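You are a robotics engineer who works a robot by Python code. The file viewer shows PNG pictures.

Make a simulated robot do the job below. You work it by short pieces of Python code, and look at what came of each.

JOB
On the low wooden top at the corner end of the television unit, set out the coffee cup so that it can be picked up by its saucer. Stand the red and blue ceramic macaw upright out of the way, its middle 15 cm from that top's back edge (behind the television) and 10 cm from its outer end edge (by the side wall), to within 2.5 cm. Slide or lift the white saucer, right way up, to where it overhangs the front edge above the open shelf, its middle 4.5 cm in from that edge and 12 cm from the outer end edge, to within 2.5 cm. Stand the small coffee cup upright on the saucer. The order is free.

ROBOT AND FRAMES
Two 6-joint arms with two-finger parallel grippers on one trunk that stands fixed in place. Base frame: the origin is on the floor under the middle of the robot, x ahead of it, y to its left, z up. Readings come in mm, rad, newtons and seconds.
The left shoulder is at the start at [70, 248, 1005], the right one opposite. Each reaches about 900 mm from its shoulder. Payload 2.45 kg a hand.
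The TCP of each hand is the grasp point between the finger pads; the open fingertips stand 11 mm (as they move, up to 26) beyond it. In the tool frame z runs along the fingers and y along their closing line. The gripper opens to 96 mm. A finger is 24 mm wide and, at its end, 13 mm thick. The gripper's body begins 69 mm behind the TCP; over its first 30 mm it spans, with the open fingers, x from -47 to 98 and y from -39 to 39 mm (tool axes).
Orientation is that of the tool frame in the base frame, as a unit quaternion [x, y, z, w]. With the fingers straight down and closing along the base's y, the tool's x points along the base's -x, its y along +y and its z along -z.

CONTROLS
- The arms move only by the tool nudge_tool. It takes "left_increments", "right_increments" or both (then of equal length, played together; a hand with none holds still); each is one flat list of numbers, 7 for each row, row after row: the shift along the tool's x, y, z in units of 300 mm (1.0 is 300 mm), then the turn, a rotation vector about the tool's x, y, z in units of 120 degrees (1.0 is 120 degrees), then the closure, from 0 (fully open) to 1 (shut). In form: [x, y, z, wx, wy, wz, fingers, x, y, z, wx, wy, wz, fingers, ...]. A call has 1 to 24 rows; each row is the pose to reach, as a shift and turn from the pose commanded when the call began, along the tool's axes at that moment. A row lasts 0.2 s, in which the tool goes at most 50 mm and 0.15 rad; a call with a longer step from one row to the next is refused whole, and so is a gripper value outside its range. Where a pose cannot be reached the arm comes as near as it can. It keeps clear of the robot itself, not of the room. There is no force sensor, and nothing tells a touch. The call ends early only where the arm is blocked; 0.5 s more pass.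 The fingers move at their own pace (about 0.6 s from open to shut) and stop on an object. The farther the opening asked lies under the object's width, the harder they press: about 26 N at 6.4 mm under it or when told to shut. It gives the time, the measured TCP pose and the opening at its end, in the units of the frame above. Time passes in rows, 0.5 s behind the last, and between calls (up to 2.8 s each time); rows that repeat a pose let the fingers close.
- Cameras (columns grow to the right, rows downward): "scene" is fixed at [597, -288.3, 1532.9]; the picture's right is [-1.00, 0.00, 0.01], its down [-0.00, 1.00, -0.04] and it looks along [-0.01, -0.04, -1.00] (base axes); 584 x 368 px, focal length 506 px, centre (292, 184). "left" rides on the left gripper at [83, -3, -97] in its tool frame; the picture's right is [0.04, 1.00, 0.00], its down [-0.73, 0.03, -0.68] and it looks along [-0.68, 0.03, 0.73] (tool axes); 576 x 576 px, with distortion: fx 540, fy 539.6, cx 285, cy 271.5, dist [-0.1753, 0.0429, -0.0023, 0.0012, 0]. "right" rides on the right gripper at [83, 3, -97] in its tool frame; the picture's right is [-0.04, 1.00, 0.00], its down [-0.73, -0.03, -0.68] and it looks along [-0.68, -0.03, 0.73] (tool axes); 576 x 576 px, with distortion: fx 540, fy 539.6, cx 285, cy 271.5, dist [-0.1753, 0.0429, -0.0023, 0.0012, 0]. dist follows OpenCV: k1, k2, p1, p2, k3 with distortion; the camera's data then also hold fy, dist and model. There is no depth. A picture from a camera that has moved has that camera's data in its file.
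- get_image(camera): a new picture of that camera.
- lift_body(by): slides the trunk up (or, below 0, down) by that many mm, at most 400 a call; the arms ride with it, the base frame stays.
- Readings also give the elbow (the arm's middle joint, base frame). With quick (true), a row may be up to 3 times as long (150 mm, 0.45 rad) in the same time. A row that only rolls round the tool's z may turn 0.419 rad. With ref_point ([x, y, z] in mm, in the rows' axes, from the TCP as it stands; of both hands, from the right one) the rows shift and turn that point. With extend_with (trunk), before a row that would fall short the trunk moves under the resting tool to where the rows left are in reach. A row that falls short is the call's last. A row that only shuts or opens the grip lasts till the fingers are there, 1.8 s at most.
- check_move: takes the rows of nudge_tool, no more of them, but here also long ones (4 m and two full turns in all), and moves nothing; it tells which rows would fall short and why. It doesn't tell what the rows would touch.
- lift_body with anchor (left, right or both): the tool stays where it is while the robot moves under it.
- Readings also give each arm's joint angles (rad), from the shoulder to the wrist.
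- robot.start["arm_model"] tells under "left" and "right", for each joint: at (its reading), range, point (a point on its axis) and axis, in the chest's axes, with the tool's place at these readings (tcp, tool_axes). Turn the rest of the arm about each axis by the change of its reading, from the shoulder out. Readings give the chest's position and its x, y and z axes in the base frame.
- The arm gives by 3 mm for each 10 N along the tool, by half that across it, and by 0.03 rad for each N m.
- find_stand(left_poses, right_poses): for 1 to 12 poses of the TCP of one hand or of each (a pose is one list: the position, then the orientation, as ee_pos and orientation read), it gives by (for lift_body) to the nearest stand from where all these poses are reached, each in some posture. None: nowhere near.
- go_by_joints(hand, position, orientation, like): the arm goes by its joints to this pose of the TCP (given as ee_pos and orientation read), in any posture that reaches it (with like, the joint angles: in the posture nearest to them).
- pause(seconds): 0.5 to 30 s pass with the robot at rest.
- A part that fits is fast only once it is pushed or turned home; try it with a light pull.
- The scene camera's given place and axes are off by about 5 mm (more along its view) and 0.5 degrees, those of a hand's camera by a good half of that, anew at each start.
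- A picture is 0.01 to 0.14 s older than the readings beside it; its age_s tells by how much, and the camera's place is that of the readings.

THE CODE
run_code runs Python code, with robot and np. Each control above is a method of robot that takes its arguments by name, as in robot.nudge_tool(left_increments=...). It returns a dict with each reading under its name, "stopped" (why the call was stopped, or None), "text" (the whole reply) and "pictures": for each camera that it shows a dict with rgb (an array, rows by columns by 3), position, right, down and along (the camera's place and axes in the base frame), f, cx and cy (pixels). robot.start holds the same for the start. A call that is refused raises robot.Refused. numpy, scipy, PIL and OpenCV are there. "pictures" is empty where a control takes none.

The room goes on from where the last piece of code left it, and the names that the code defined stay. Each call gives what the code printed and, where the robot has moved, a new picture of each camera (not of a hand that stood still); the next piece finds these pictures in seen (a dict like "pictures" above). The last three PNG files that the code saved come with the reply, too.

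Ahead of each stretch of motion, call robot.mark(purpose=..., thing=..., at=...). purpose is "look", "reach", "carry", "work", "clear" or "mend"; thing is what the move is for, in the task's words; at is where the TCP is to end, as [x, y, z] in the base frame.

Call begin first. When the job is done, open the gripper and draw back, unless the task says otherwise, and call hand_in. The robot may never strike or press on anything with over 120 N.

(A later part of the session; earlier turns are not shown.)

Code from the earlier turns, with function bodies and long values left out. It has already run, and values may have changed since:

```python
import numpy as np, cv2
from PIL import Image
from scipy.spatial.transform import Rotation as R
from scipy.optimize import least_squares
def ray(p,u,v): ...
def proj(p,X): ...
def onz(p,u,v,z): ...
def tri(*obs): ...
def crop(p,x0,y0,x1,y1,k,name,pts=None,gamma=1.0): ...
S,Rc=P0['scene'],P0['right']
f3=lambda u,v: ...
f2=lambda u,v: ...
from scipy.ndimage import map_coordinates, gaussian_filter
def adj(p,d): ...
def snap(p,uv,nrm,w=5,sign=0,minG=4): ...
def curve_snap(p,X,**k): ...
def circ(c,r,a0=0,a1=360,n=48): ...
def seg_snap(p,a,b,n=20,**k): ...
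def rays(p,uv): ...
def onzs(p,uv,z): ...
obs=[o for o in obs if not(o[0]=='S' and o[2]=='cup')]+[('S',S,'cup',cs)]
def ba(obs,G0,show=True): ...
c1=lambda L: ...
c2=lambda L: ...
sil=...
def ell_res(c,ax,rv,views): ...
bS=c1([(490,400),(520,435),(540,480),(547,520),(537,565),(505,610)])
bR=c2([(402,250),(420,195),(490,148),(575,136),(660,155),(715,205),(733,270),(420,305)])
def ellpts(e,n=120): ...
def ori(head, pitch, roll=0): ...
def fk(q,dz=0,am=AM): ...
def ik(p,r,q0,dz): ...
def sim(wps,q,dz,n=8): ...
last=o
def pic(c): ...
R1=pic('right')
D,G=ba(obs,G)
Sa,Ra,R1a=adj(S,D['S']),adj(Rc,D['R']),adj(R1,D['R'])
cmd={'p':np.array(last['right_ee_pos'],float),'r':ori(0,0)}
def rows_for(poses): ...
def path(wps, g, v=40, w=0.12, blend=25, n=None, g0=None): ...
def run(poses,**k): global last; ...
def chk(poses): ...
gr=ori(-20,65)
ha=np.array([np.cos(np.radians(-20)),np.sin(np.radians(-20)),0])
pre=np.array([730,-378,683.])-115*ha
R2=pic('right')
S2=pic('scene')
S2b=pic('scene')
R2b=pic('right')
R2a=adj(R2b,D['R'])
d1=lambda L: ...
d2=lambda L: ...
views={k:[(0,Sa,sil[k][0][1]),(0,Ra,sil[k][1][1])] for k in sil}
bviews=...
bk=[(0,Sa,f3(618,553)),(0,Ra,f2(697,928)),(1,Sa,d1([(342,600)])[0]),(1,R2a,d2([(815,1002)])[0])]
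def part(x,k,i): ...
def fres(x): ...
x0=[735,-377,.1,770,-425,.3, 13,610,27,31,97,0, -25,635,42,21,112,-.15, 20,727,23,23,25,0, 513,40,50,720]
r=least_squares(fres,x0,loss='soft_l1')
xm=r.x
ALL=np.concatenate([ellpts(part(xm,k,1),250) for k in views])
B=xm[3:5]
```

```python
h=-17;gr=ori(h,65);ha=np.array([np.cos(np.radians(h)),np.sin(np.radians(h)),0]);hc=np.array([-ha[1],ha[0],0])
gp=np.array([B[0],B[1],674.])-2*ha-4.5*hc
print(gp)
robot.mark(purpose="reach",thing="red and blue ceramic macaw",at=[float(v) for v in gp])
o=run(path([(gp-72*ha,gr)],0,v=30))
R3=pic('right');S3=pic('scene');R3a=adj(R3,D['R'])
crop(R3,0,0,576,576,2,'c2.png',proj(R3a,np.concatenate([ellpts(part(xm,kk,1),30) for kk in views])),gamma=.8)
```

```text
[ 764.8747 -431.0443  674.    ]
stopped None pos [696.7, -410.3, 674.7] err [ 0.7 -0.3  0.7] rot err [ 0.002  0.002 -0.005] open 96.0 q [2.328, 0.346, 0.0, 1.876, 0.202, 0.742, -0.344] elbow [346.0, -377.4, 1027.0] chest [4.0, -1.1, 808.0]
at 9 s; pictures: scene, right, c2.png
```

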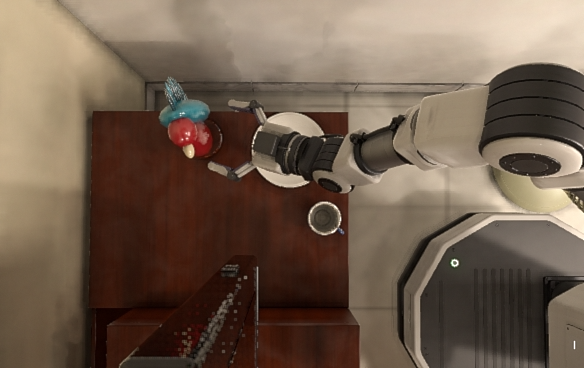

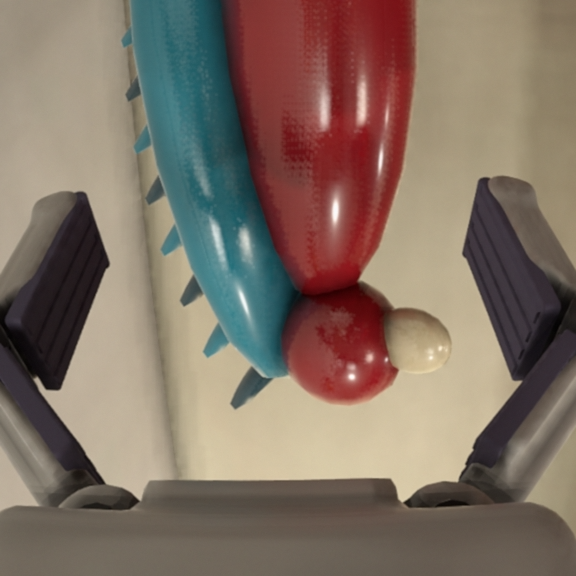

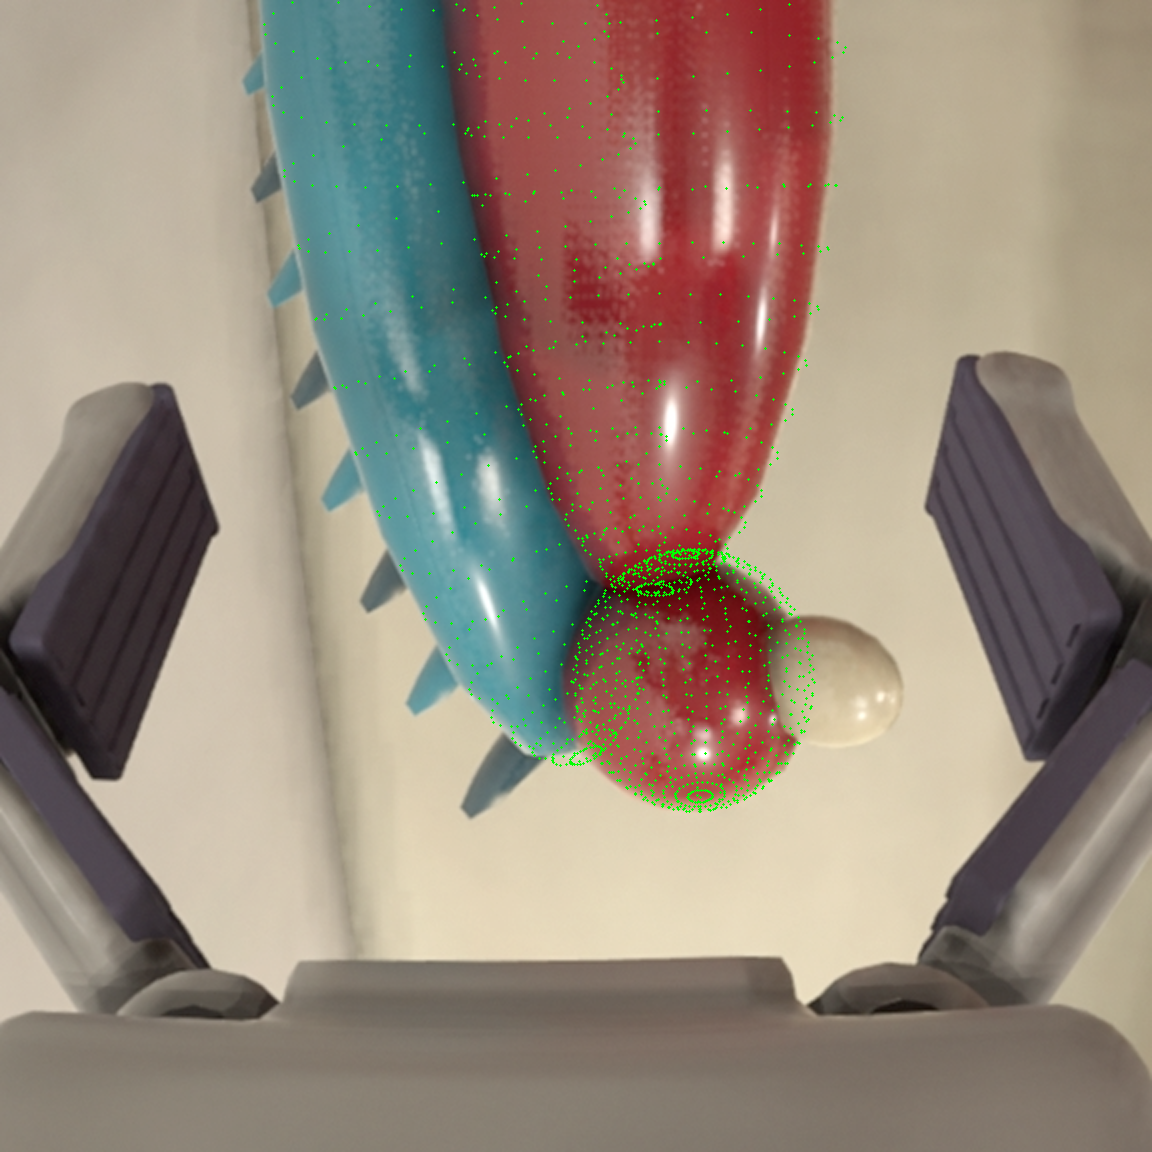

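```python
Tp=np.array(last['right_ee_pos']);Tr=R.from_quat(last['right_orientation'])
for uv in [(172,387),(218,527),(960,358),(925,510),(45,645),(120,775),(1090,610),(1030,758)]:
    o_,d_=ray(R3a,*f2(*uv));o_=Tr.inv().apply(o_-Tp);d_=Tr.inv().apply(d_)
    y=-48 if uv[0]<570 else 48
    print(uv,(o_+d_*(y-o_[1])/d_[1]).round(1))
q=gr.inv().apply(ALL-gp)
for zl in((-30,15),):
    m=(abs(q[:,0])<13)&(q[:,2]>zl[0])&(q[:,2]<zl[1]);qq=q[m];print(qq[qq[:,1].argmin()],qq[qq[:,1].argmax()])
m=(q[:,0]>-47)&(q[:,0]<98);print('nearest to palm',q[m][:,2].min(), q[:,2].min())
```

```text
(172, 387) [  9.7 -48.   13.1]
(218, 527) [-13.7 -48.   12.8]
(960, 358) [13.1 48.   8.1]
(925, 510) [-10.7  48.    8.2]
(45, 645) [ 11.3 -48.  -31.7]
(120, 775) [-10.3 -48.  -31.4]
(1090, 610) [ 14.6  48.  -34.2]
(1030, 758) [ -6.7  48.  -34.8]
[ 12.8228 -43.1701   6.1857] [12.8689 41.8076 -1.4917]
nearest to palm -54.660465849039895 -54.660465849039895
at 9 s; pictures: none, as the robot has not moved
```

```python
gp2=gp-1.0*hc
robot.mark(purpose="reach",thing="red and blue ceramic macaw",at=[float(v) for v in gp2])
pp=path([(gp2,gr)],0,v=17)
o=run(pp+[(gp2,gr,0.0),(gp2,gr,0.35)])
R4=pic('right');S4=pic('scene')
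crop(S4,140,55,340,230,6,'c1.png',gamma=0.7)
```

```text
stopped None pos [765.1, -431.3, 674.0] err [0.5 0.7 0. ] rot err [ 0.002  0.003 -0.005] open 86.7 q [2.213, 0.319, 0.0, 1.576, 0.225, 0.546, -0.347] elbow [373.1, -366.6, 998.5] chest [3.7, -1.3, 808.1]
at 12 s; pictures: scene, right, c1.png
```

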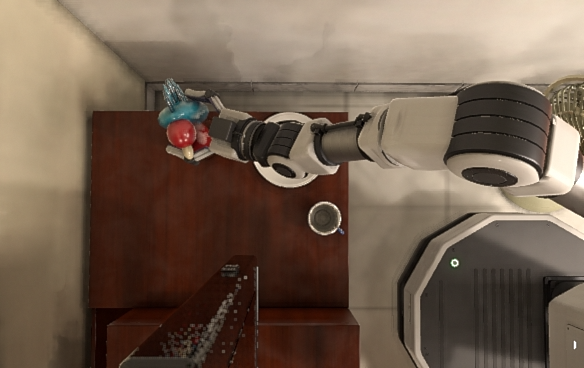

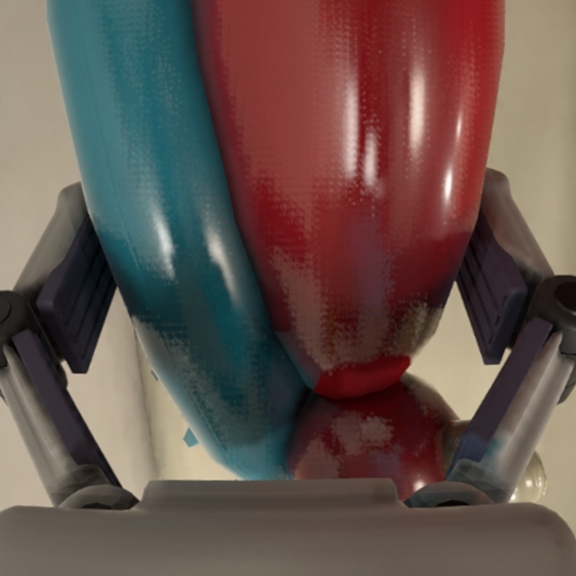

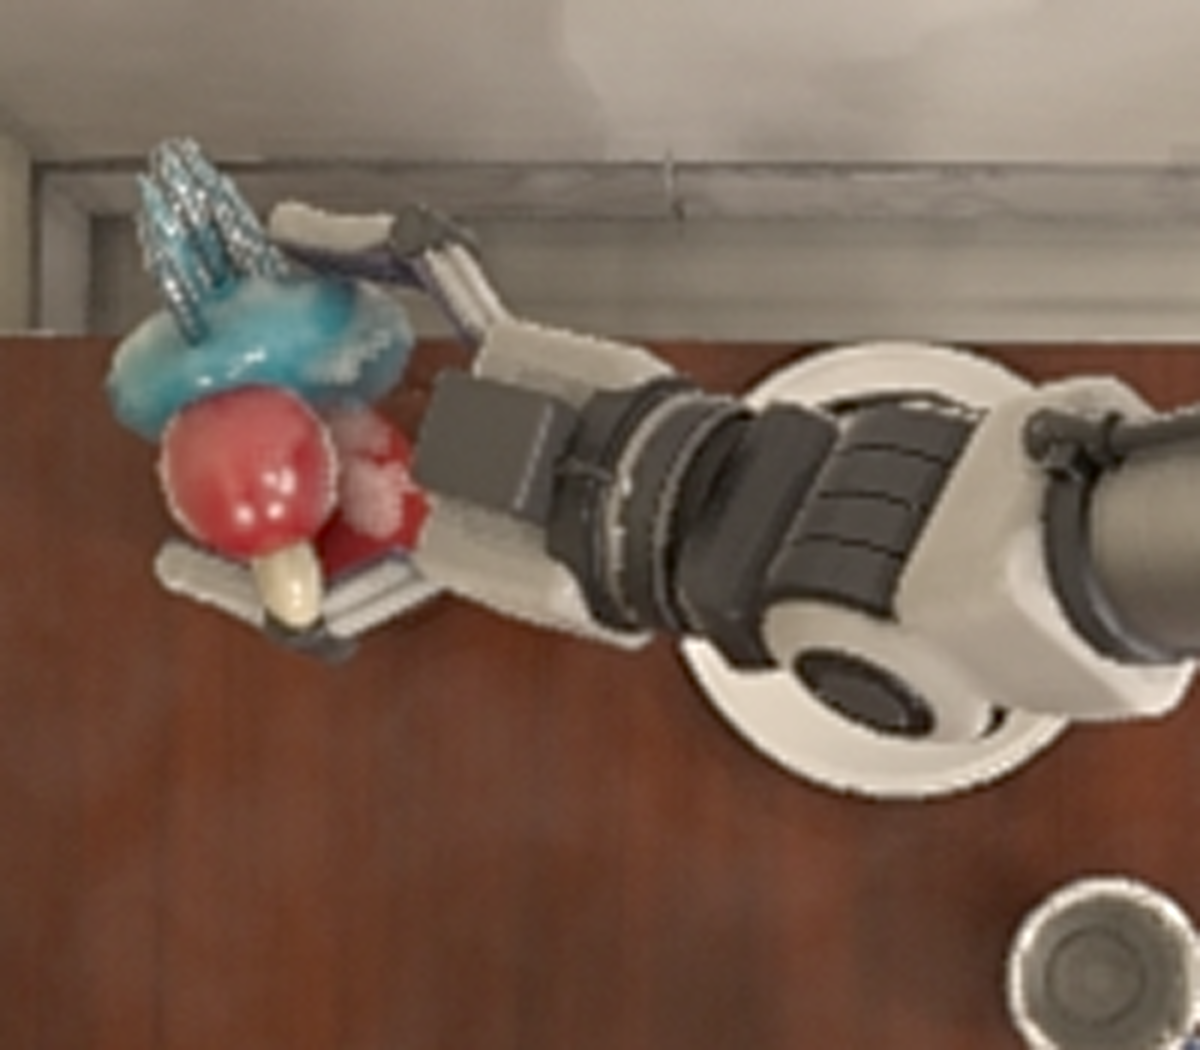

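```python
tp=gp2+np.array([74,47,0.])
robot.mark(purpose="carry",thing="red and blue ceramic macaw",at=[float(v) for v in tp])
pp=path([(gp2+[0,0,22],gr),(tp+[0,0,22],gr),(tp+[0,0,11],gr)],0.35,v=15,blend=12)
chk(pp)
o=run(pp)
R5=pic('right');S5=pic('scene')
crop(S5,110,75,310,250,6,'c1.png',gamma=0.7)
Image.fromarray(np.hstack([R4['rgb'],R5['rgb'],(R4['rgb']//2+R5['rgb']//2)])).save('c2.png')
```

```text
10 every row is in reach
stopped None pos [840.6, -383.4, 684.1] err [ 2.   1.6 -0.9] rot err [-0.003  0.001 -0.001] open 86.7 q [2.087, 0.161, 0.0, 1.257, 0.518, 0.365, -0.497] elbow [406.0, -307.7, 961.3] chest [4.9, 0.2, 807.2]
at 14 s; pictures: scene, right, c1.png, c2.png
```

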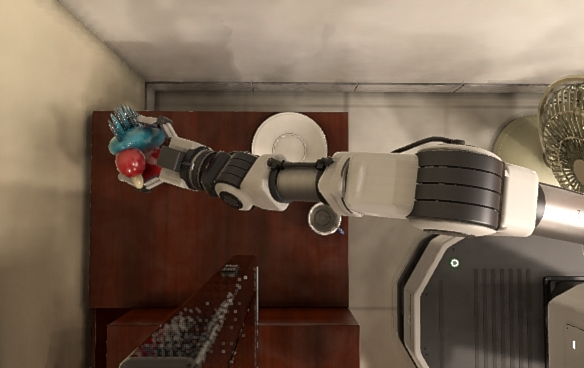

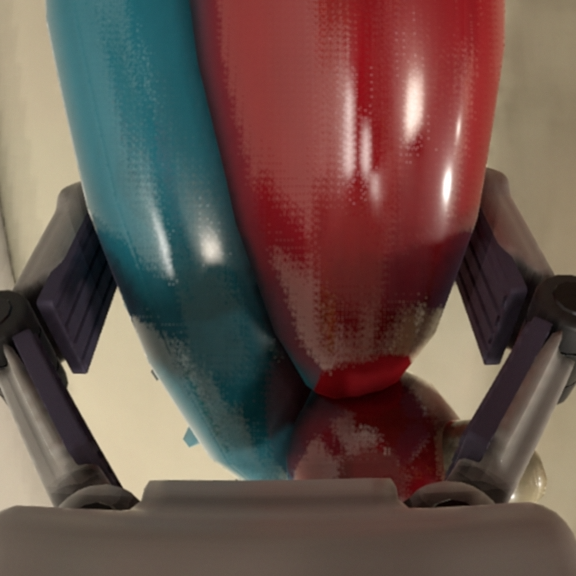

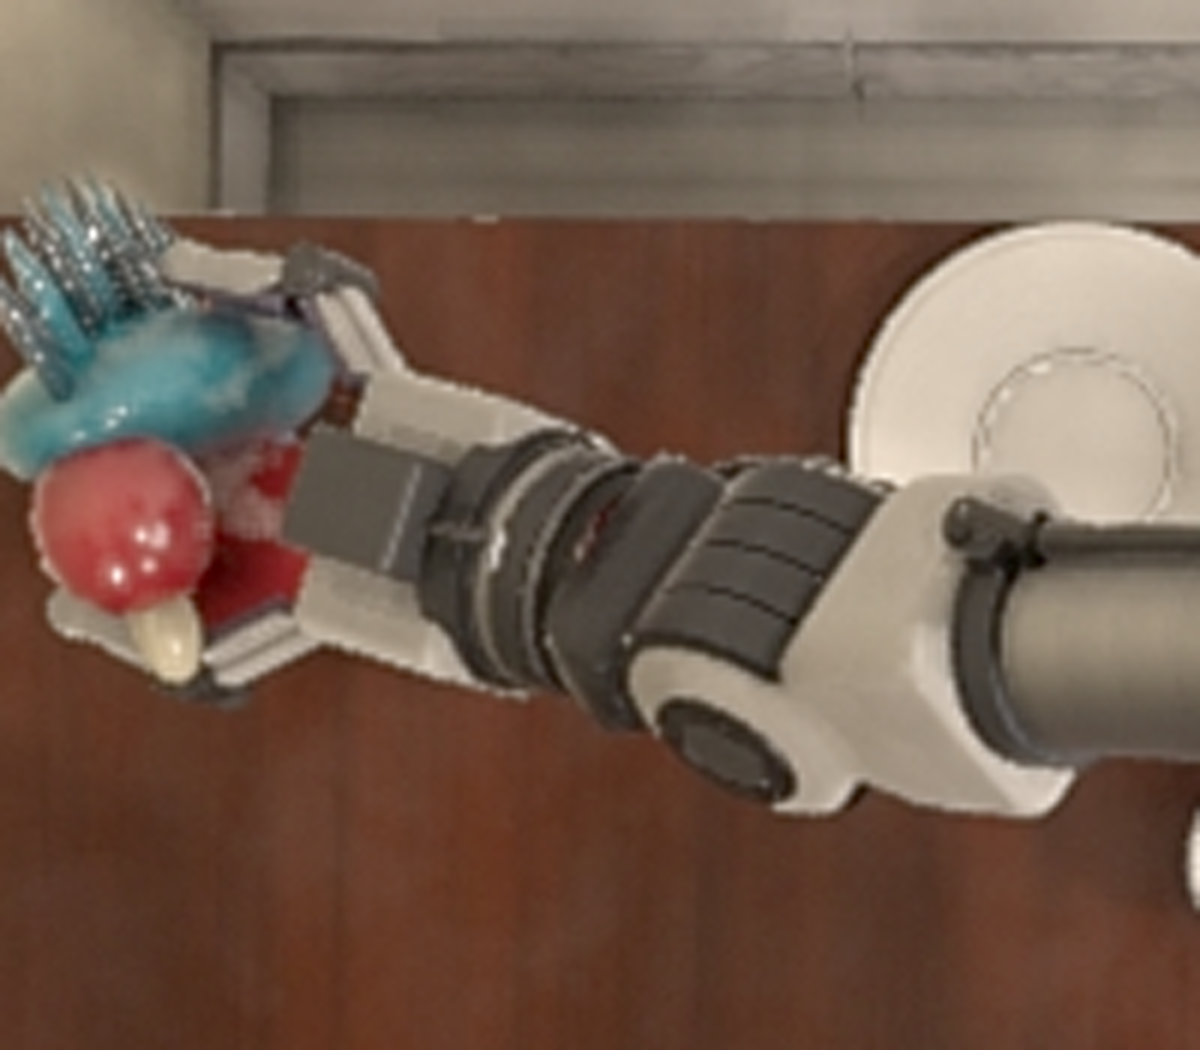

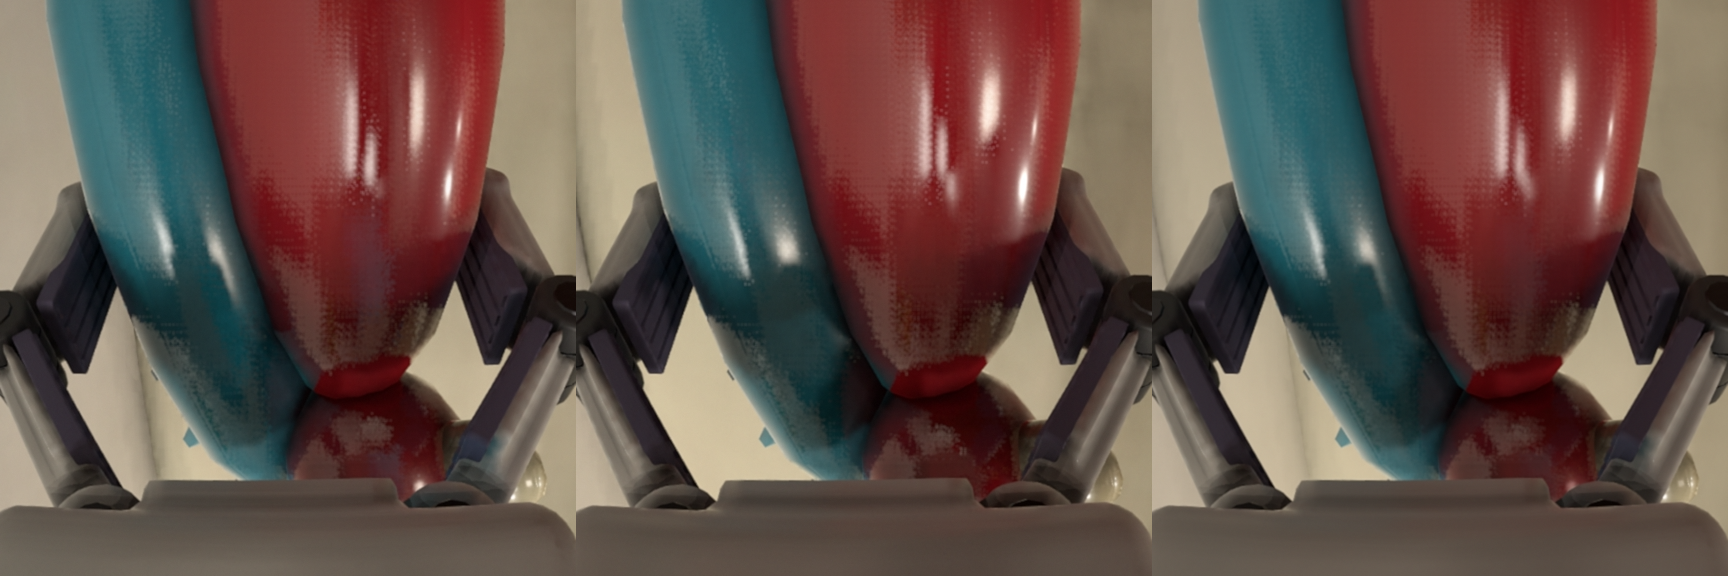

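```python
dn=tp+np.array([0,0,-0.7])
robot.mark(purpose="carry",thing="red and blue ceramic macaw",at=[float(v) for v in dn])
o=run(path([(dn,gr)],0.35,n=4))
if not o['stopped']:
    bk_=dn-85*ha+[0,0,8]
    robot.mark(purpose="clear",thing="red and blue ceramic macaw",at=[float(v) for v in bk_])
    o=run([(dn,gr,0.0)]+path([(bk_,gr)],0.0,v=25))
R6=pic('right');S6=pic('scene')
crop(S6,90,75,290,250,6,'c1.png',gamma=0.7)
```

```text
stopped None pos [838.6, -384.5, 675.2] err [0.  0.5 1.9] rot err [-0.001 -0.004 -0.001] open 86.7 q [2.068, 0.162, 0.0, 1.258, 0.48, 0.382, -0.454] elbow [409.9, -309.2, 955.8] chest [4.8, 0.3, 807.2]
stopped None pos [757.1, -358.9, 680.7] err [-0.2  1.2 -0.6] rot err [-0.    -0.004 -0.003] open 96.0 q [2.244, 0.15, 0.0, 1.67, 0.358, 0.613, -0.305] elbow [380.9, -302.4, 1016.1] chest [3.8, 0.2, 808.3]
at 17 s; pictures: scene, right, c1.png
```

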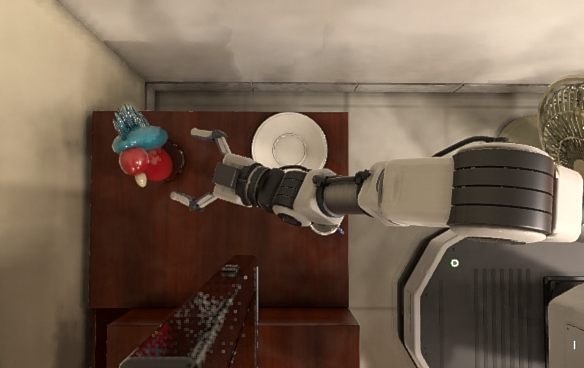

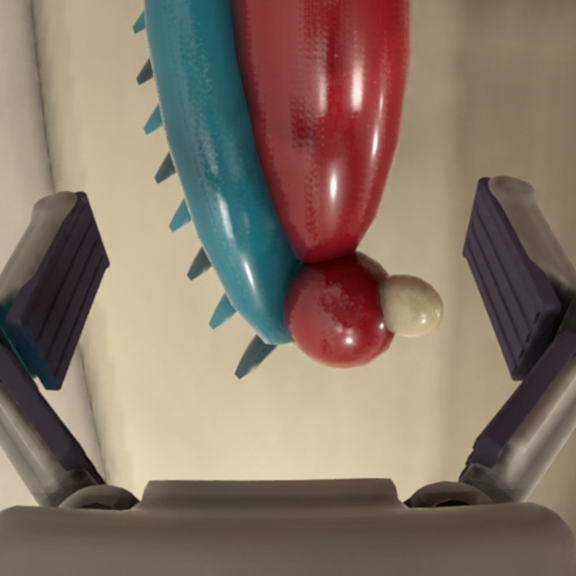

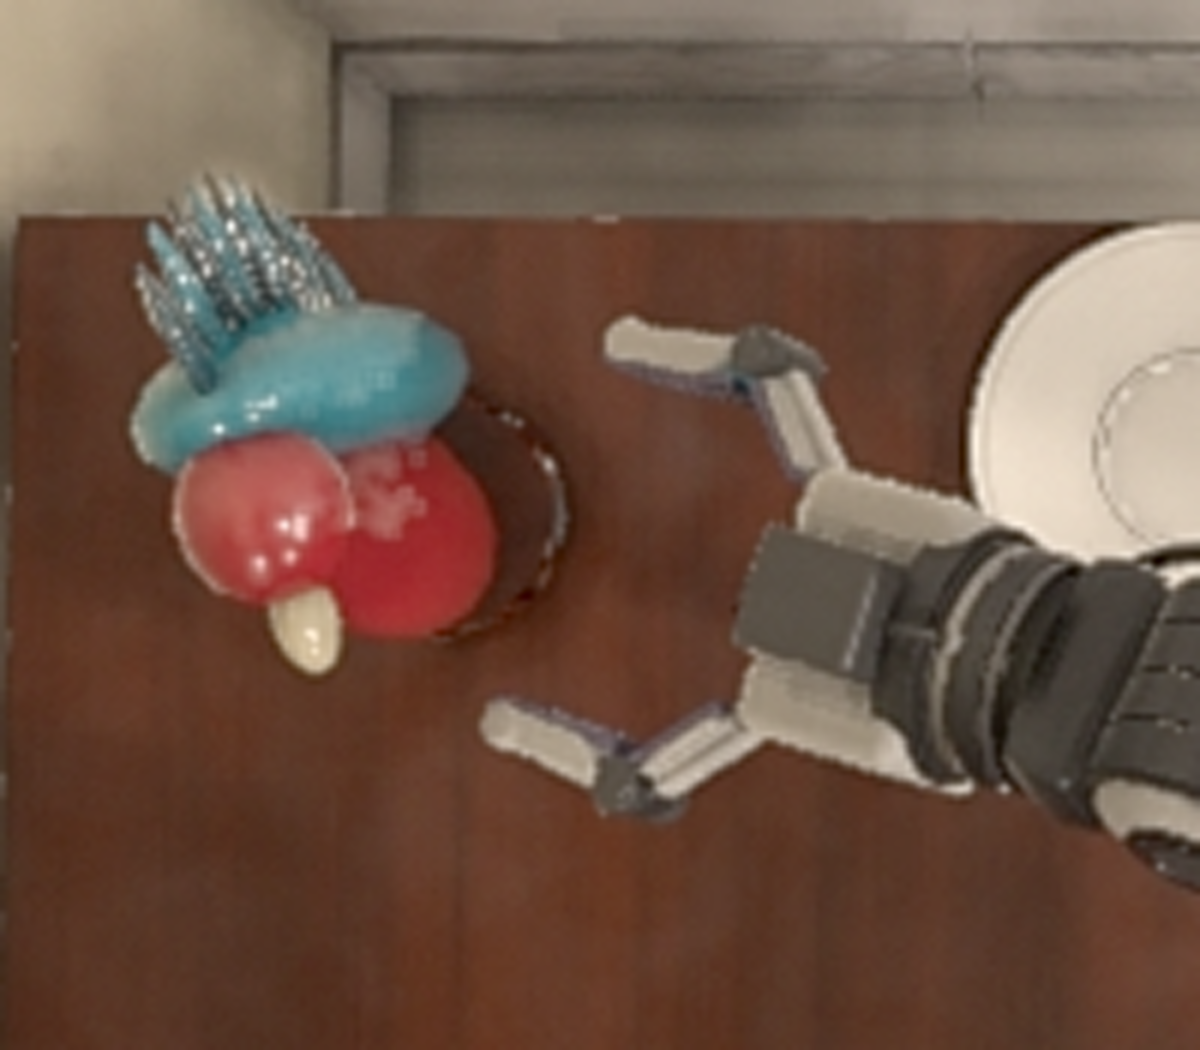

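```python
e1=lambda L:np.array([(90+(u+.5)/6-.5,75+(v+.5)/6-.5) for u,v in L])
bb=onzs(Sa,e1([(470,396),(510,418),(548,460),(562,515),(545,570),(520,600),(480,625),(445,636)]),514.3)[0]
r=least_squares(lambda c:np.linalg.norm(bb[:,:2]-c,axis=1)-38.8,[842,-380]);print('macaw base',r.x,'from back',G['tab'][2]-r.x[0],'from end',r.x[1]-G['tab'][3]-0.002*140)
qn=np.array(last['right_joint angles'])
cupxy=G['cup'][:2];sau=G['saucer'][:2]
for pit in (0,10):
    g=ori(-30,pit)
    qa,e=ik(np.array([*cupxy,630]),g,[2.5,0,0,2,0,-.5,.5],-196);print(qa.round(2),e)
    for t in np.linspace(0,1,7):
        P,Q,pts=fk(qn*(1-t)+qa*t,-196);print('  ',P.round(),'cam',(P+Q.apply([98,0,-80])).round(),pts[5].round())
    W=[((*cupxy,630),g,''),((*cupxy,540),g,'cup'),((*cupxy,580),g,'up'),((*sau,580),g,'over'),((*sau,545),g,'on'),((*sau,600),g,'up'),((672,-447,600),ori(-29,0),'pre'),((672,-447,517),ori(-29,0),'push0'),((589,-401,517),ori(-29,0),'push1')]
    sim(W,qa,-196)
```

```text
macaw base [ 843.4231 -380.0821] from back 150.4006256743976 from end 102.13098802715697
[ 2.46  0.07  0.    1.89 -0.1  -0.58  0.56] 5.948523009535967e-13
   [ 755. -359.  686.] cam [ 647. -326.  630.] [ 575. -304.  772.]
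   [ 735. -328.  666.] cam [ 619. -294.  631.] [ 568. -297.  783.]
   [ 706. -301.  648.] cam [ 585. -267.  638.] [ 561. -291.  795.]
   [ 668. -281.  635.] cam [ 547. -248.  650.] [ 553. -285.  806.]
   [ 624. -269.  626.] cam [ 510. -234.  667.] [ 544. -279.  816.]
   [ 576. -265.  624.] cam [ 474. -225.  687.] [ 535. -274.  827.]
   [ 526. -269.  630.] cam [ 441. -220.  710.] [ 526. -269.  837.]
cup        [ 2.26  0.07  0.    1.87 -0.11 -0.39  0.58] err 0.0 step 0.03 min|q5| 0.39 elbow [ 380. -273. 1023.] wrist [ 526. -269.  747.]
up         [ 2.35  0.07  0.    1.89 -0.11 -0.47  0.57] err 0.0 step 0.01 min|q5| 0.40 elbow [ 359. -273. 1051.] wrist [ 526. -269.  787.]
over       [ 2.23  0.37  0.    1.5  -0.34 -0.73  0.49] err 0.0 step 0.07 min|q5| 0.49 elbow [ 365. -384. 1000.] wrist [ 593. -403.  787.]
on         [ 2.16  0.37  0.    1.49 -0.33 -0.67  0.48] err 0.0 step 0.01 min|q5| 0.67 elbow [ 379. -383.  978.] wrist [ 593. -403.  752.]
up         [ 2.27  0.37  0.    1.51 -0.35 -0.76  0.49] err 0.0 step 0.01 min|q5| 0.68 elbow [ 358. -385. 1011.] wrist [ 593. -403.  807.]
pre        [ 2.04  0.36  0.    1.   -0.19 -1.03  0.28] err 0.0 step 0.08 min|q5| 0.79 elbow [ 398. -379.  942.] wrist [ 672. -447.  807.]
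push0      [ 1.89  0.35  0.    0.96 -0.13 -0.92  0.25] err 0.0 step 0.02 min|q5| 0.92 elbow [ 416. -377.  889.] wrist [ 672. -447.  724.]
push1      [ 2.11  0.36  0.    1.5  -0.33 -0.61  0.46] err 0.0 step 0.09 min|q5| 0.61 elbow [ 388. -382.  962.] wrist [ 589. -401.  724.]
[ 2.5   0.01  0.    2.01 -0.27 -0.36  0.77] 3.170371977453276e-13
   [ 755. -359.  686.] cam [ 647. -326.  630.] [ 575. -304.  772.]
   [ 734. -323.  670.] cam [ 618. -290.  633.] [ 564. -293.  783.]
   [ 704. -293.  655.] cam [ 583. -261.  639.] [ 552. -283.  794.]
   [ 666. -273.  642.] cam [ 544. -239.  649.] [ 539. -274.  805.]
   [ 622. -262.  633.] cam [ 504. -225.  662.] [ 525. -265.  815.]
   [ 574. -261.  628.] cam [ 466. -217.  676.] [ 510. -258.  825.]
   [ 526. -269.  630.] cam [ 430. -214.  692.] [ 495. -251.  833.]
cup        [ 2.29  0.01  0.    1.99 -0.57 -0.17  1.08] err 0.0 step 0.06 min|q5| 0.17 elbow [ 374. -252. 1032.] wrist [ 495. -251.  743.]
up         [ 2.39  0.01  0.    2.01 -0.4  -0.25  0.89] err 0.0 step 0.03 min|q5| 0.18 elbow [ 351. -252. 1061.] wrist [ 495. -251.  783.]
over       [ 2.29  0.37  0.    1.66 -0.61 -0.5   0.75] err 0.0 step 0.10 min|q5| 0.28 elbow [ 354. -384. 1017.] wrist [ 562. -386.  783.]
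on         [ 2.22  0.37  0.    1.65 -0.64 -0.44  0.77] err 0.0 step 0.01 min|q5| 0.44 elbow [ 369. -383.  995.] wrist [ 562. -386.  748.]
up         [ 2.33  0.37  0.    1.66 -0.6  -0.54  0.73] err 0.0 step 0.02 min|q5| 0.45 elbow [ 345. -385. 1028.] wrist [ 562. -386.  803.]
pre        [ 2.04  0.36  0.    1.   -0.19 -1.03  0.28] err 0.0 step 0.11 min|q5| 0.59 elbow [ 398. -379.  942.] wrist [ 672. -447.  807.]
push0      [ 1.89  0.35  0.    0.96 -0.13 -0.92  0.25] err 0.0 step 0.02 min|q5| 0.92 elbow [ 416. -377.  889.] wrist [ 672. -447.  724.]
push1      [ 2.11  0.36  0.    1.5  -0.33 -0.61  0.46] err 0.0 step 0.09 min|q5| 0.61 elbow [ 388. -382.  962.] wrist [ 589. -401.  724.]
at 17 s; pictures: none, as the robot has not moved
```

```python
gc=ori(-32,0);pc=np.array([cupxy[0],cupxy[1],625.])
qa,e=ik(pc,gc,[2.5,0,0,2,0,-.5,.5],-196)
robot.mark(purpose="reach",thing="small coffee cup",at=[float(cupxy[0]),float(cupxy[1]),543])
o=robot.go_by_joints(hand="right",position=[float(v) for v in pc],orientation=[float(v) for v in gc.as_quat()],like=[float(v) for v in qa]);print(o['text']);last=o
cmd['p']=pc;cmd['r']=gc
R7=pic('right');S7=pic('scene');R7a=adj(R7,D['R'])
crop(R7,0,0,576,576,2,'c2.png',proj(R7a,np.concatenate([circ(G['cup'],31.5),circ(G['saucer'],75.2,n=90),np.linspace([474.7,-480,498],[474.2,-150,498],60)])),gamma=.8)
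```

```text
t: 19.1
left_ee_pos: [563.4, 247.6, 780.6]
left_orientation: [0.0, 1.0, -0.001, -0.001]
left_opening: 96.1
left_joint angles: [2.642, -0.002, 0.0, 1.611, 0.0, -1.028, 0.0]
left_elbow: [278.3, 248.6, 1123.9]
right_ee_pos: [526.5, -269.1, 625.2]
right_orientation: [0.276, 0.961, 0.002, 0.001]
right_opening: 96.0
right_joint angles: [2.464, 0.068, 0.0, 1.899, -0.094, -0.559, 0.595]
right_elbow: [330.8, -274.0, 1078.8]
trunk travel left (down, up): [-290.0, 550.0]
chest position: [3.5, 0.3, 808.3]
chest axes: [[1.0, 0.0, -0.004], [0.0, 1.0, 0.0003], [0.004, -0.0003, 1.0]]
at 19 s; pictures: scene, right, c2.png
```

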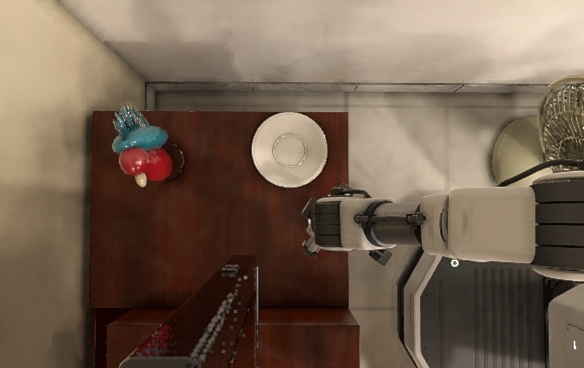

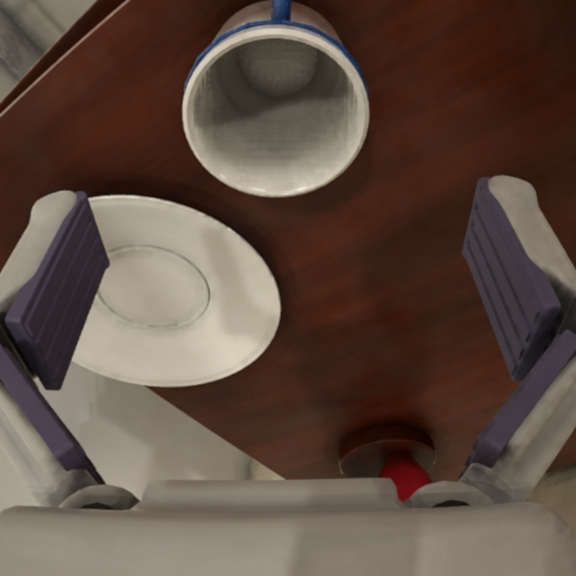

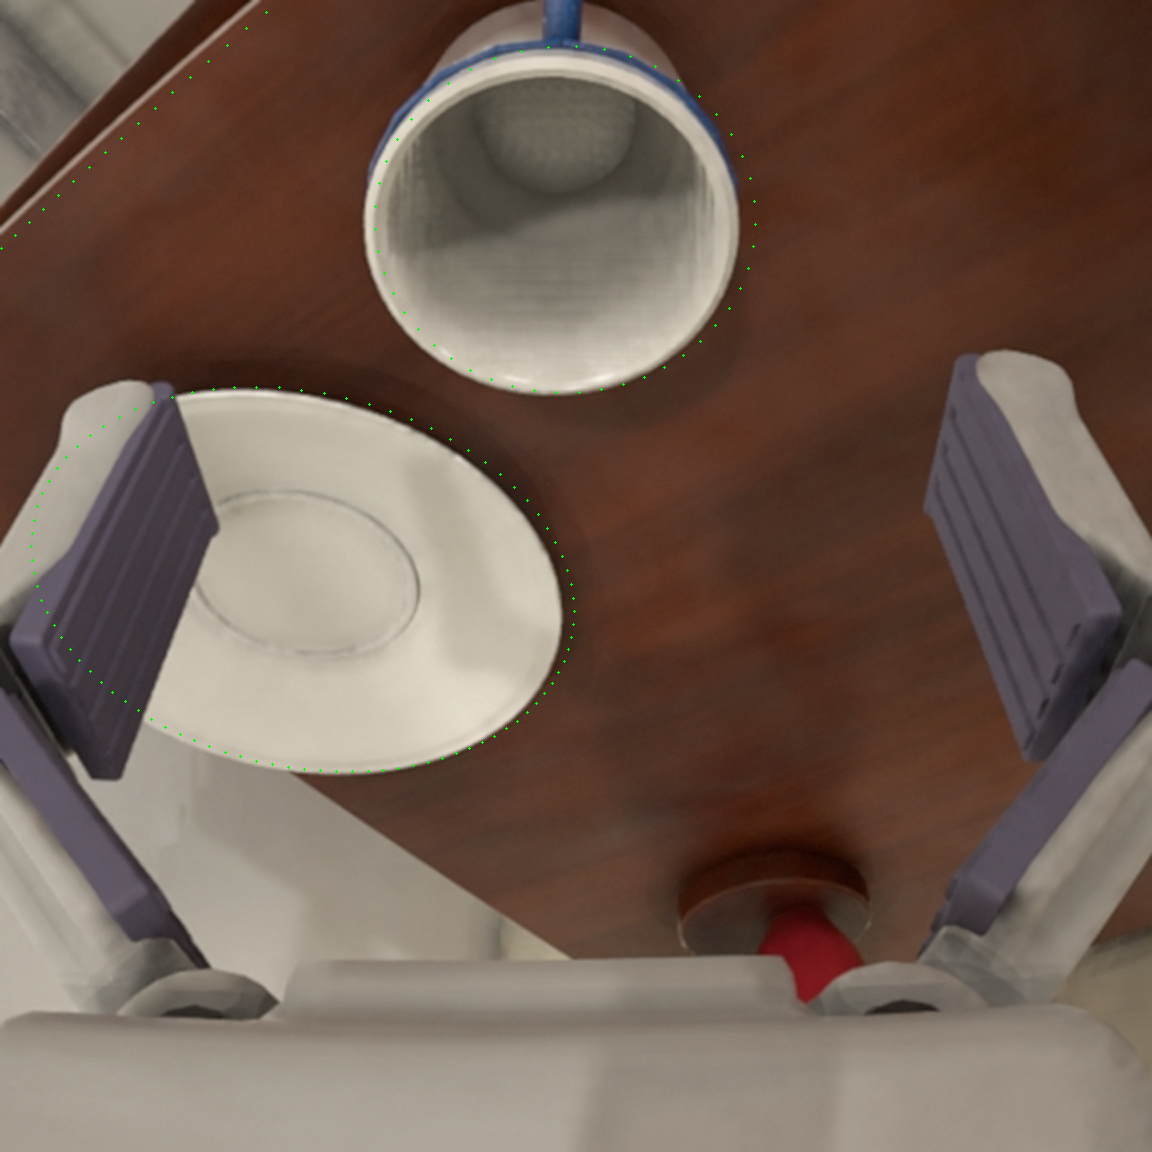

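```python
obs.append(('R',R7,'cup',curve_snap(R7a,circ(G['cup']+[-1.2,-2,0,0],31.3,-130,66,24),w=5)))
obs.append(('R',R7,'saucer',curve_snap(R7a,circ(G['saucer']+[-1.5,-2.5,0,0],75.2,-25,150,30),w=5)))
obs.append(('R',R7,'outer',seg_snap(R7,(152,390),(278,475),w=4)))
obs.append(('R',R7,'front',np.array([f2(*a) for a in [(4,228),(60,179),(130,114),(200,49),(250,5)]])))
def ringpts(p,c,r,a0=0,a1=360,w=4):
    g=gaussian_filter(p['rgb'].astype(float).mean(2),0.7);uv=proj(p,circ(c,r,a0,a1,36));t=np.gradient(uv,axis=0);t/=np.linalg.norm(t,axis=1)[:,None];ts=np.arange(-w,w+.01,.1);out=[]
    for (u,v),tt in zip(uv,t):
        pr=map_coordinates(g,[v-ts*tt[0],u+ts*tt[1]],order=3,prefilter=False);pr=pr-np.linspace(pr[0],pr[-1],len(pr));i=pr.argmin()
        if pr[i]<-6: out.append((u+ts[i]*tt[1],v-ts[i]*tt[0]))
    return np.array(out)
wc=np.array([*G['saucer'][:2],508.])
obs+= [('S',S,'well',ringpts(Sa,wc,33,w=2.5)),('R',Rc,'well',ringpts(Ra,wc,33)),('R',R1,'well',ringpts(R1a,wc,33,w=5)),('R',R7,'well',ringpts(R7a,wc+[-1.5,-2.5,0],33,-50,180,w=6))]
G['well']=np.array([*wc,33.])
def ba2(obs,G0):
    keys=list(G0);pics=[]
    for o in obs:
        if o[0]=='R' and not any(o[1] is p for p in pics): pics.append(o[1])
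    n0=12+6*len(pics);x0=np.concatenate([np.zeros(n0)]+[G0[k] for k in keys])
    def unp(x):
        G={};i=n0
        for k in keys: G[k]=x[i:i+len(G0[k])];i+=len(G0[k])
        return {'S':x[:6],'R':x[6:12]},G
    def res(x,parts=False):
        D,G=unp(x);out=[];Q=[adj(p,D['R']+x[12+6*i:18+6*i]) for i,p in enumerate(pics)];QS=adj(S,D['S'])
        for k,p,f,uv in obs:
            q=QS if k=='S' else Q[[p is a for a in pics].index(True)];z,xf,xb,yo,th=G['tab']
            if f in('front','back','outer'):
                X,t=onzs(q,uv,z);a=X[:,0]-700;b=X[:,1]+400
                xx=700+a*np.cos(th)+b*np.sin(th);yy=-400-a*np.sin(th)+b*np.cos(th)
                e={'front':xx-xf,'back':xx-xb,'outer':yy-yo}[f]
            else:
                c=G[f];X,t=onzs(q,uv,c[2]);e=np.linalg.norm(X[:,:2]-c[:2],axis=1)-c[3]
            out.append(e/t*520/0.5*min(1,np.sqrt(8/len(e))))
        if parts: return out
        out.append(x[:6]/[4,4,8,.007,.007,.007]);out.append(x[6:12]/[2,2,3,.004,.004,.004]);out.append(x[12:n0]/np.tile([.5,.5,.5,.002,.002,.002],len(pics)))
        out.append((G['well'][:2]-G['saucer'][:2])/.5)
        return np.concatenate(out)
    r=least_squares(res,x0,loss='soft_l1',x_scale='jac')
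    D,G=unp(r.x);sd=np.sqrt(np.diag(np.linalg.inv(r.jac.T@r.jac)));_,Gs=unp(sd)
    print(D)
    for k in G: print(k,G[k].round(3),'+-',Gs[k].round(2))
    print([(o[0],o[2],round(float(np.sqrt(np.mean(e**2))),2)) for o,e in zip(obs,res(r.x,True))])
    return D,G
D,G=ba2(obs,G);Sa=adj(S,D['S'])
crop(R7,0,0,576,576,2,'c2.png',np.concatenate([o[3] for o in obs if o[1] is R7]),gamma=.8)
crop(R1,140,300,370,450,5,'c1.png',np.concatenate([o[3] for o in obs if o[1] is R1]),gamma=1.3)
```

```text
{'S': array([-1.5286, -1.9135, 19.4937,  0.0029,  0.0026, -0.0059]), 'R': array([ 0.8842,  0.0019, -1.5157, -0.0016, -0.0025, -0.002 ])}
tab [ 501.906  470.555  984.125 -482.388    0.003] +- [2.81 1.6  2.88 1.66 0.  ]
saucer [ 588.589 -404.267  522.938   74.54 ] +- [1.58 1.59 2.79 0.33]
cup [ 522.942 -270.2    560.945   30.913] +- [1.71 1.79 2.74 0.2 ]
well [ 590.567 -405.122  507.873   33.302] +- [1.63 1.6  2.83 0.19]
[('S', 'front', 0.23), ('S', 'outer', 0.16), ('S', 'outer', 0.44), ('S', 'outer', 0.14), ('S', 'back', 0.4), ('R', 'outer', 0.37), ('R', 'outer', 0.14), ('R', 'back', 0.57), ('R', 'front', 0.96), ('S', 'saucer', 0.23), ('R', 'saucer', 0.24), ('R', 'cup', 0.55), ('S', 'cup', 0.27), ('R', 'outer', 0.26), ('R', 'outer', 0.16), ('R', 'front', 1.14), ('R', 'saucer', 0.3), ('R', 'cup', 0.35), ('R', 'cup', 0.41), ('R', 'saucer', 0.28), ('R', 'outer', 0.16), ('R', 'front', 1.56), ('S', 'well', 0.64), ('R', 'well', 1.24), ('R', 'well', 1.65), ('R', 'well', 1.3)]
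at 19 s; pictures: c2.png, c1.png
```

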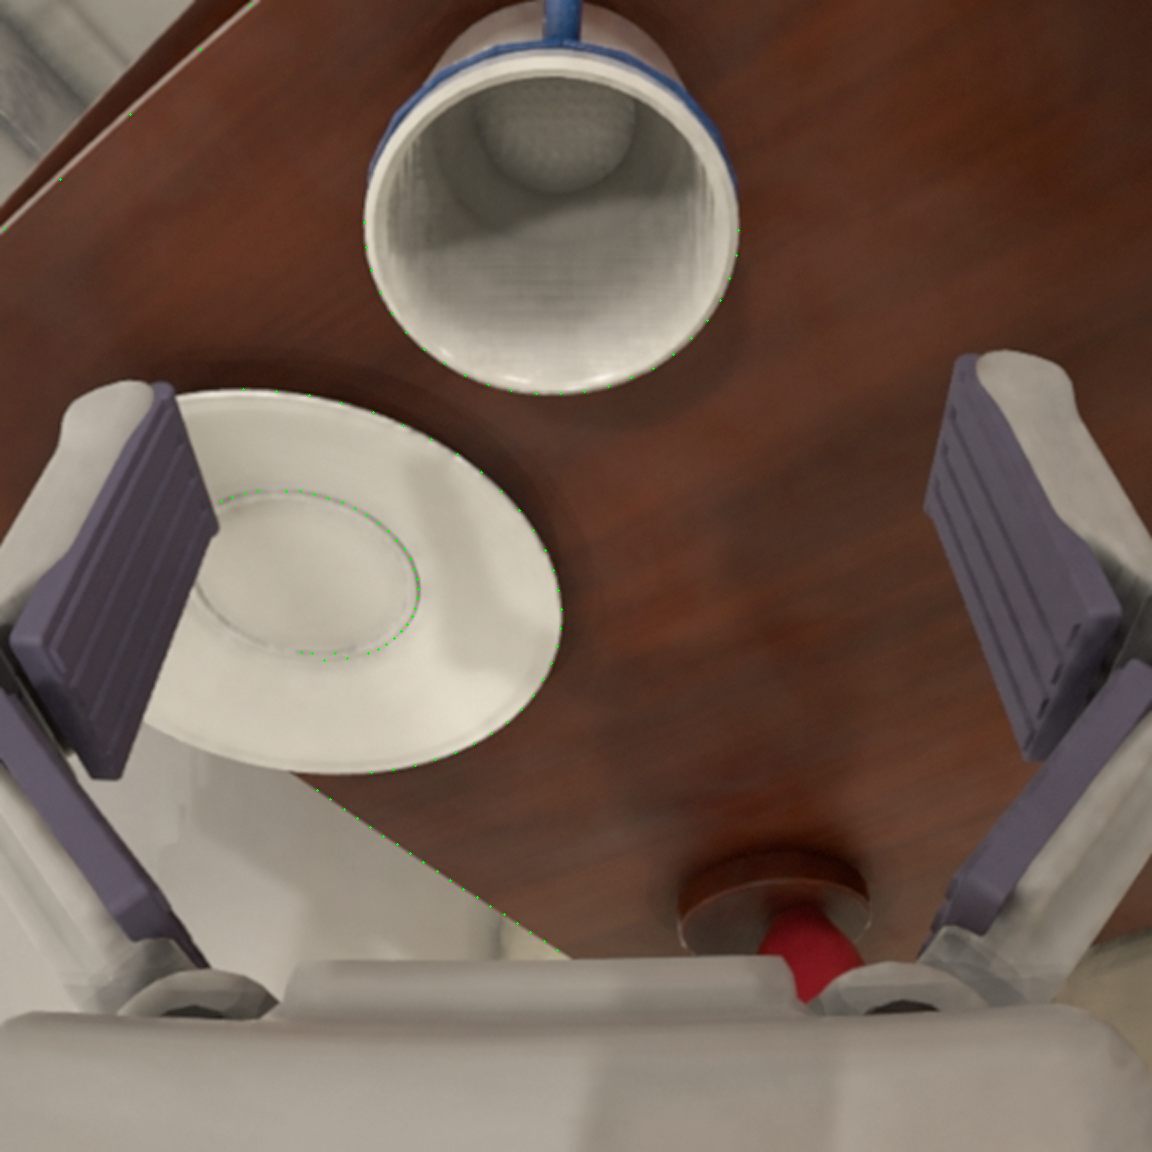

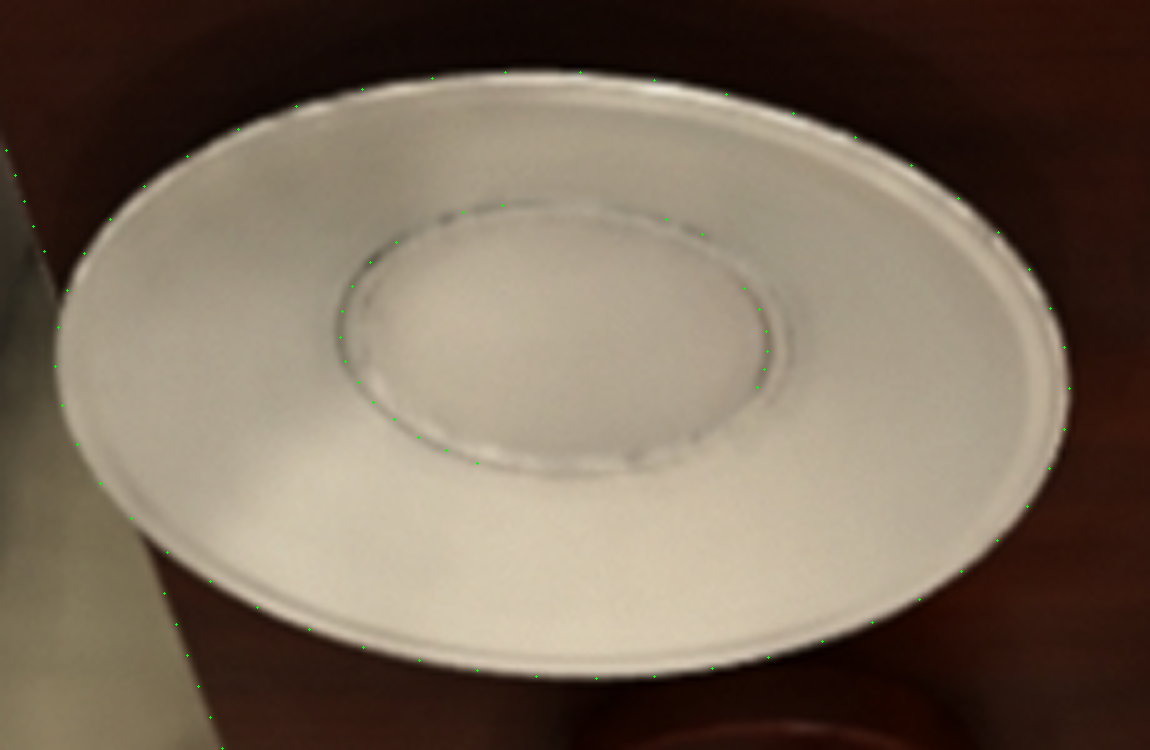

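```python
cg=np.array([523.3,-270.3,545.])
robot.mark(purpose="reach",thing="small coffee cup",at=[float(v) for v in cg])
pp=path([(cg,gc)],lambda t:0.15*t,v=22)
o=run(pp+[(cg,gc,0.15),(cg,gc,0.5)])
R8=pic('right');S8=pic('scene')
```

```text
stopped None pos [522.1, -271.0, 546.7] err [-1.2 -0.7  1.7] rot err [0.001 0.002 0.001] open 59.9 q [2.288, 0.072, 0.0, 1.897, -0.124, -0.391, 0.616] elbow [372.6, -275.0, 1033.0] chest [3.3, 0.4, 808.4]
at 21 s; pictures: scene, right
```

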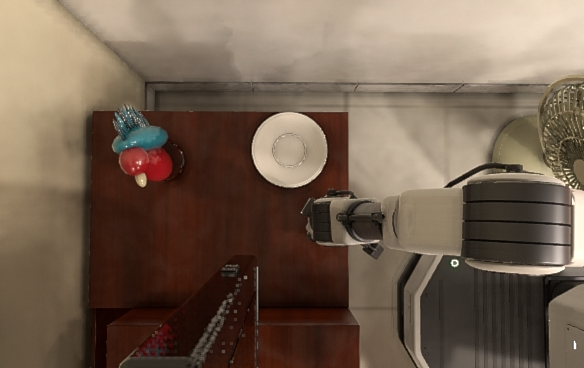

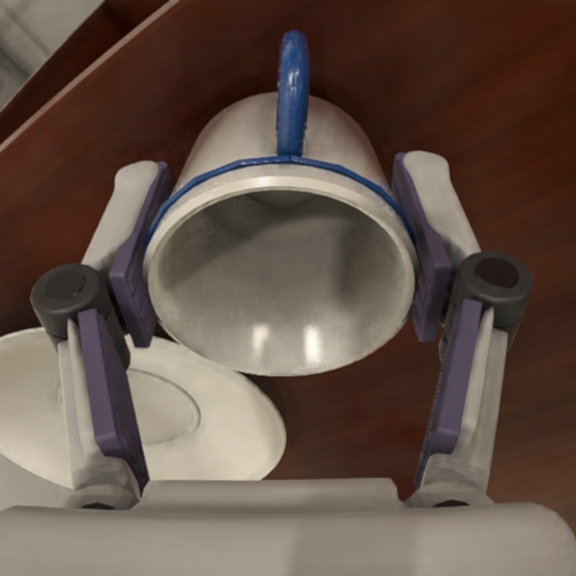

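```python
R8a=adj(R8,D['R']);Tp8=np.array(last['right_ee_pos'])
pts8=np.array([(146,270),(152,302),(180,340),(230,367),(285,376),(340,365),(385,338),(410,300),(416,270),(285,178),(230,185),(340,187)],float)
r=least_squares(lambda c:np.linalg.norm(onzs(R8a,pts8,c[2])[0][:,:2]-c[:2],axis=1)-31,[523,-270,560]);print('rim',r.x,r.x-Tp8,r.fun.round(1))
off=r.x[:2]-Tp8[:2]
sp=np.array([589.5-off[0]*.7,-404.4-off[1]*.7,551.5])
robot.mark(purpose="carry",thing="small coffee cup",at=[float(v) for v in sp])
pp=path([(cg+[0,0,42],gc),((sp[0],sp[1],587),gc),(sp+[0,0,13],gc)],0.5,v=26,blend=20)
print(np.array([p for p,_,_ in pp]).round())
o=run(pp)
R9=pic('right');S9=pic('scene');R9a=adj(R9,D['R'])
crop(R9,0,0,576,576,2,'c2.png',proj(R9a,np.concatenate([circ(G['well'],33.3),circ(G['saucer'],74.5,n=90)])),gamma=1.2)
```

```text
rim [ 525.1509 -274.8526  557.4325] [ 3.0509 -3.8526 10.7325] [-0.1 -0.4 -0.3  0.1  0.9  0.1 -0.4 -0.6  0.   0.2  0.1  0.4]
[[ 523. -270.  553.]
 [ 523. -270.  576.]
 [ 529. -283.  587.]
 [ 540. -305.  587.]
 [ 551. -327.  587.]
 [ 562. -350.  587.]
 [ 573. -372.  587.]
 [ 583. -394.  587.]
 [ 587. -402.  572.]
 [ 587. -402.  564.]]
stopped None pos [586.8, -400.8, 565.4] err [-0.6  0.9  0.9] rot err [0.001 0.002 0.001] open 59.9 q [2.229, 0.377, 0.0, 1.541, -0.365, -0.684, 0.541] elbow [364.4, -388.2, 995.0] chest [3.7, -0.2, 808.3]
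at 24 s; pictures: scene, right, c2.png
```

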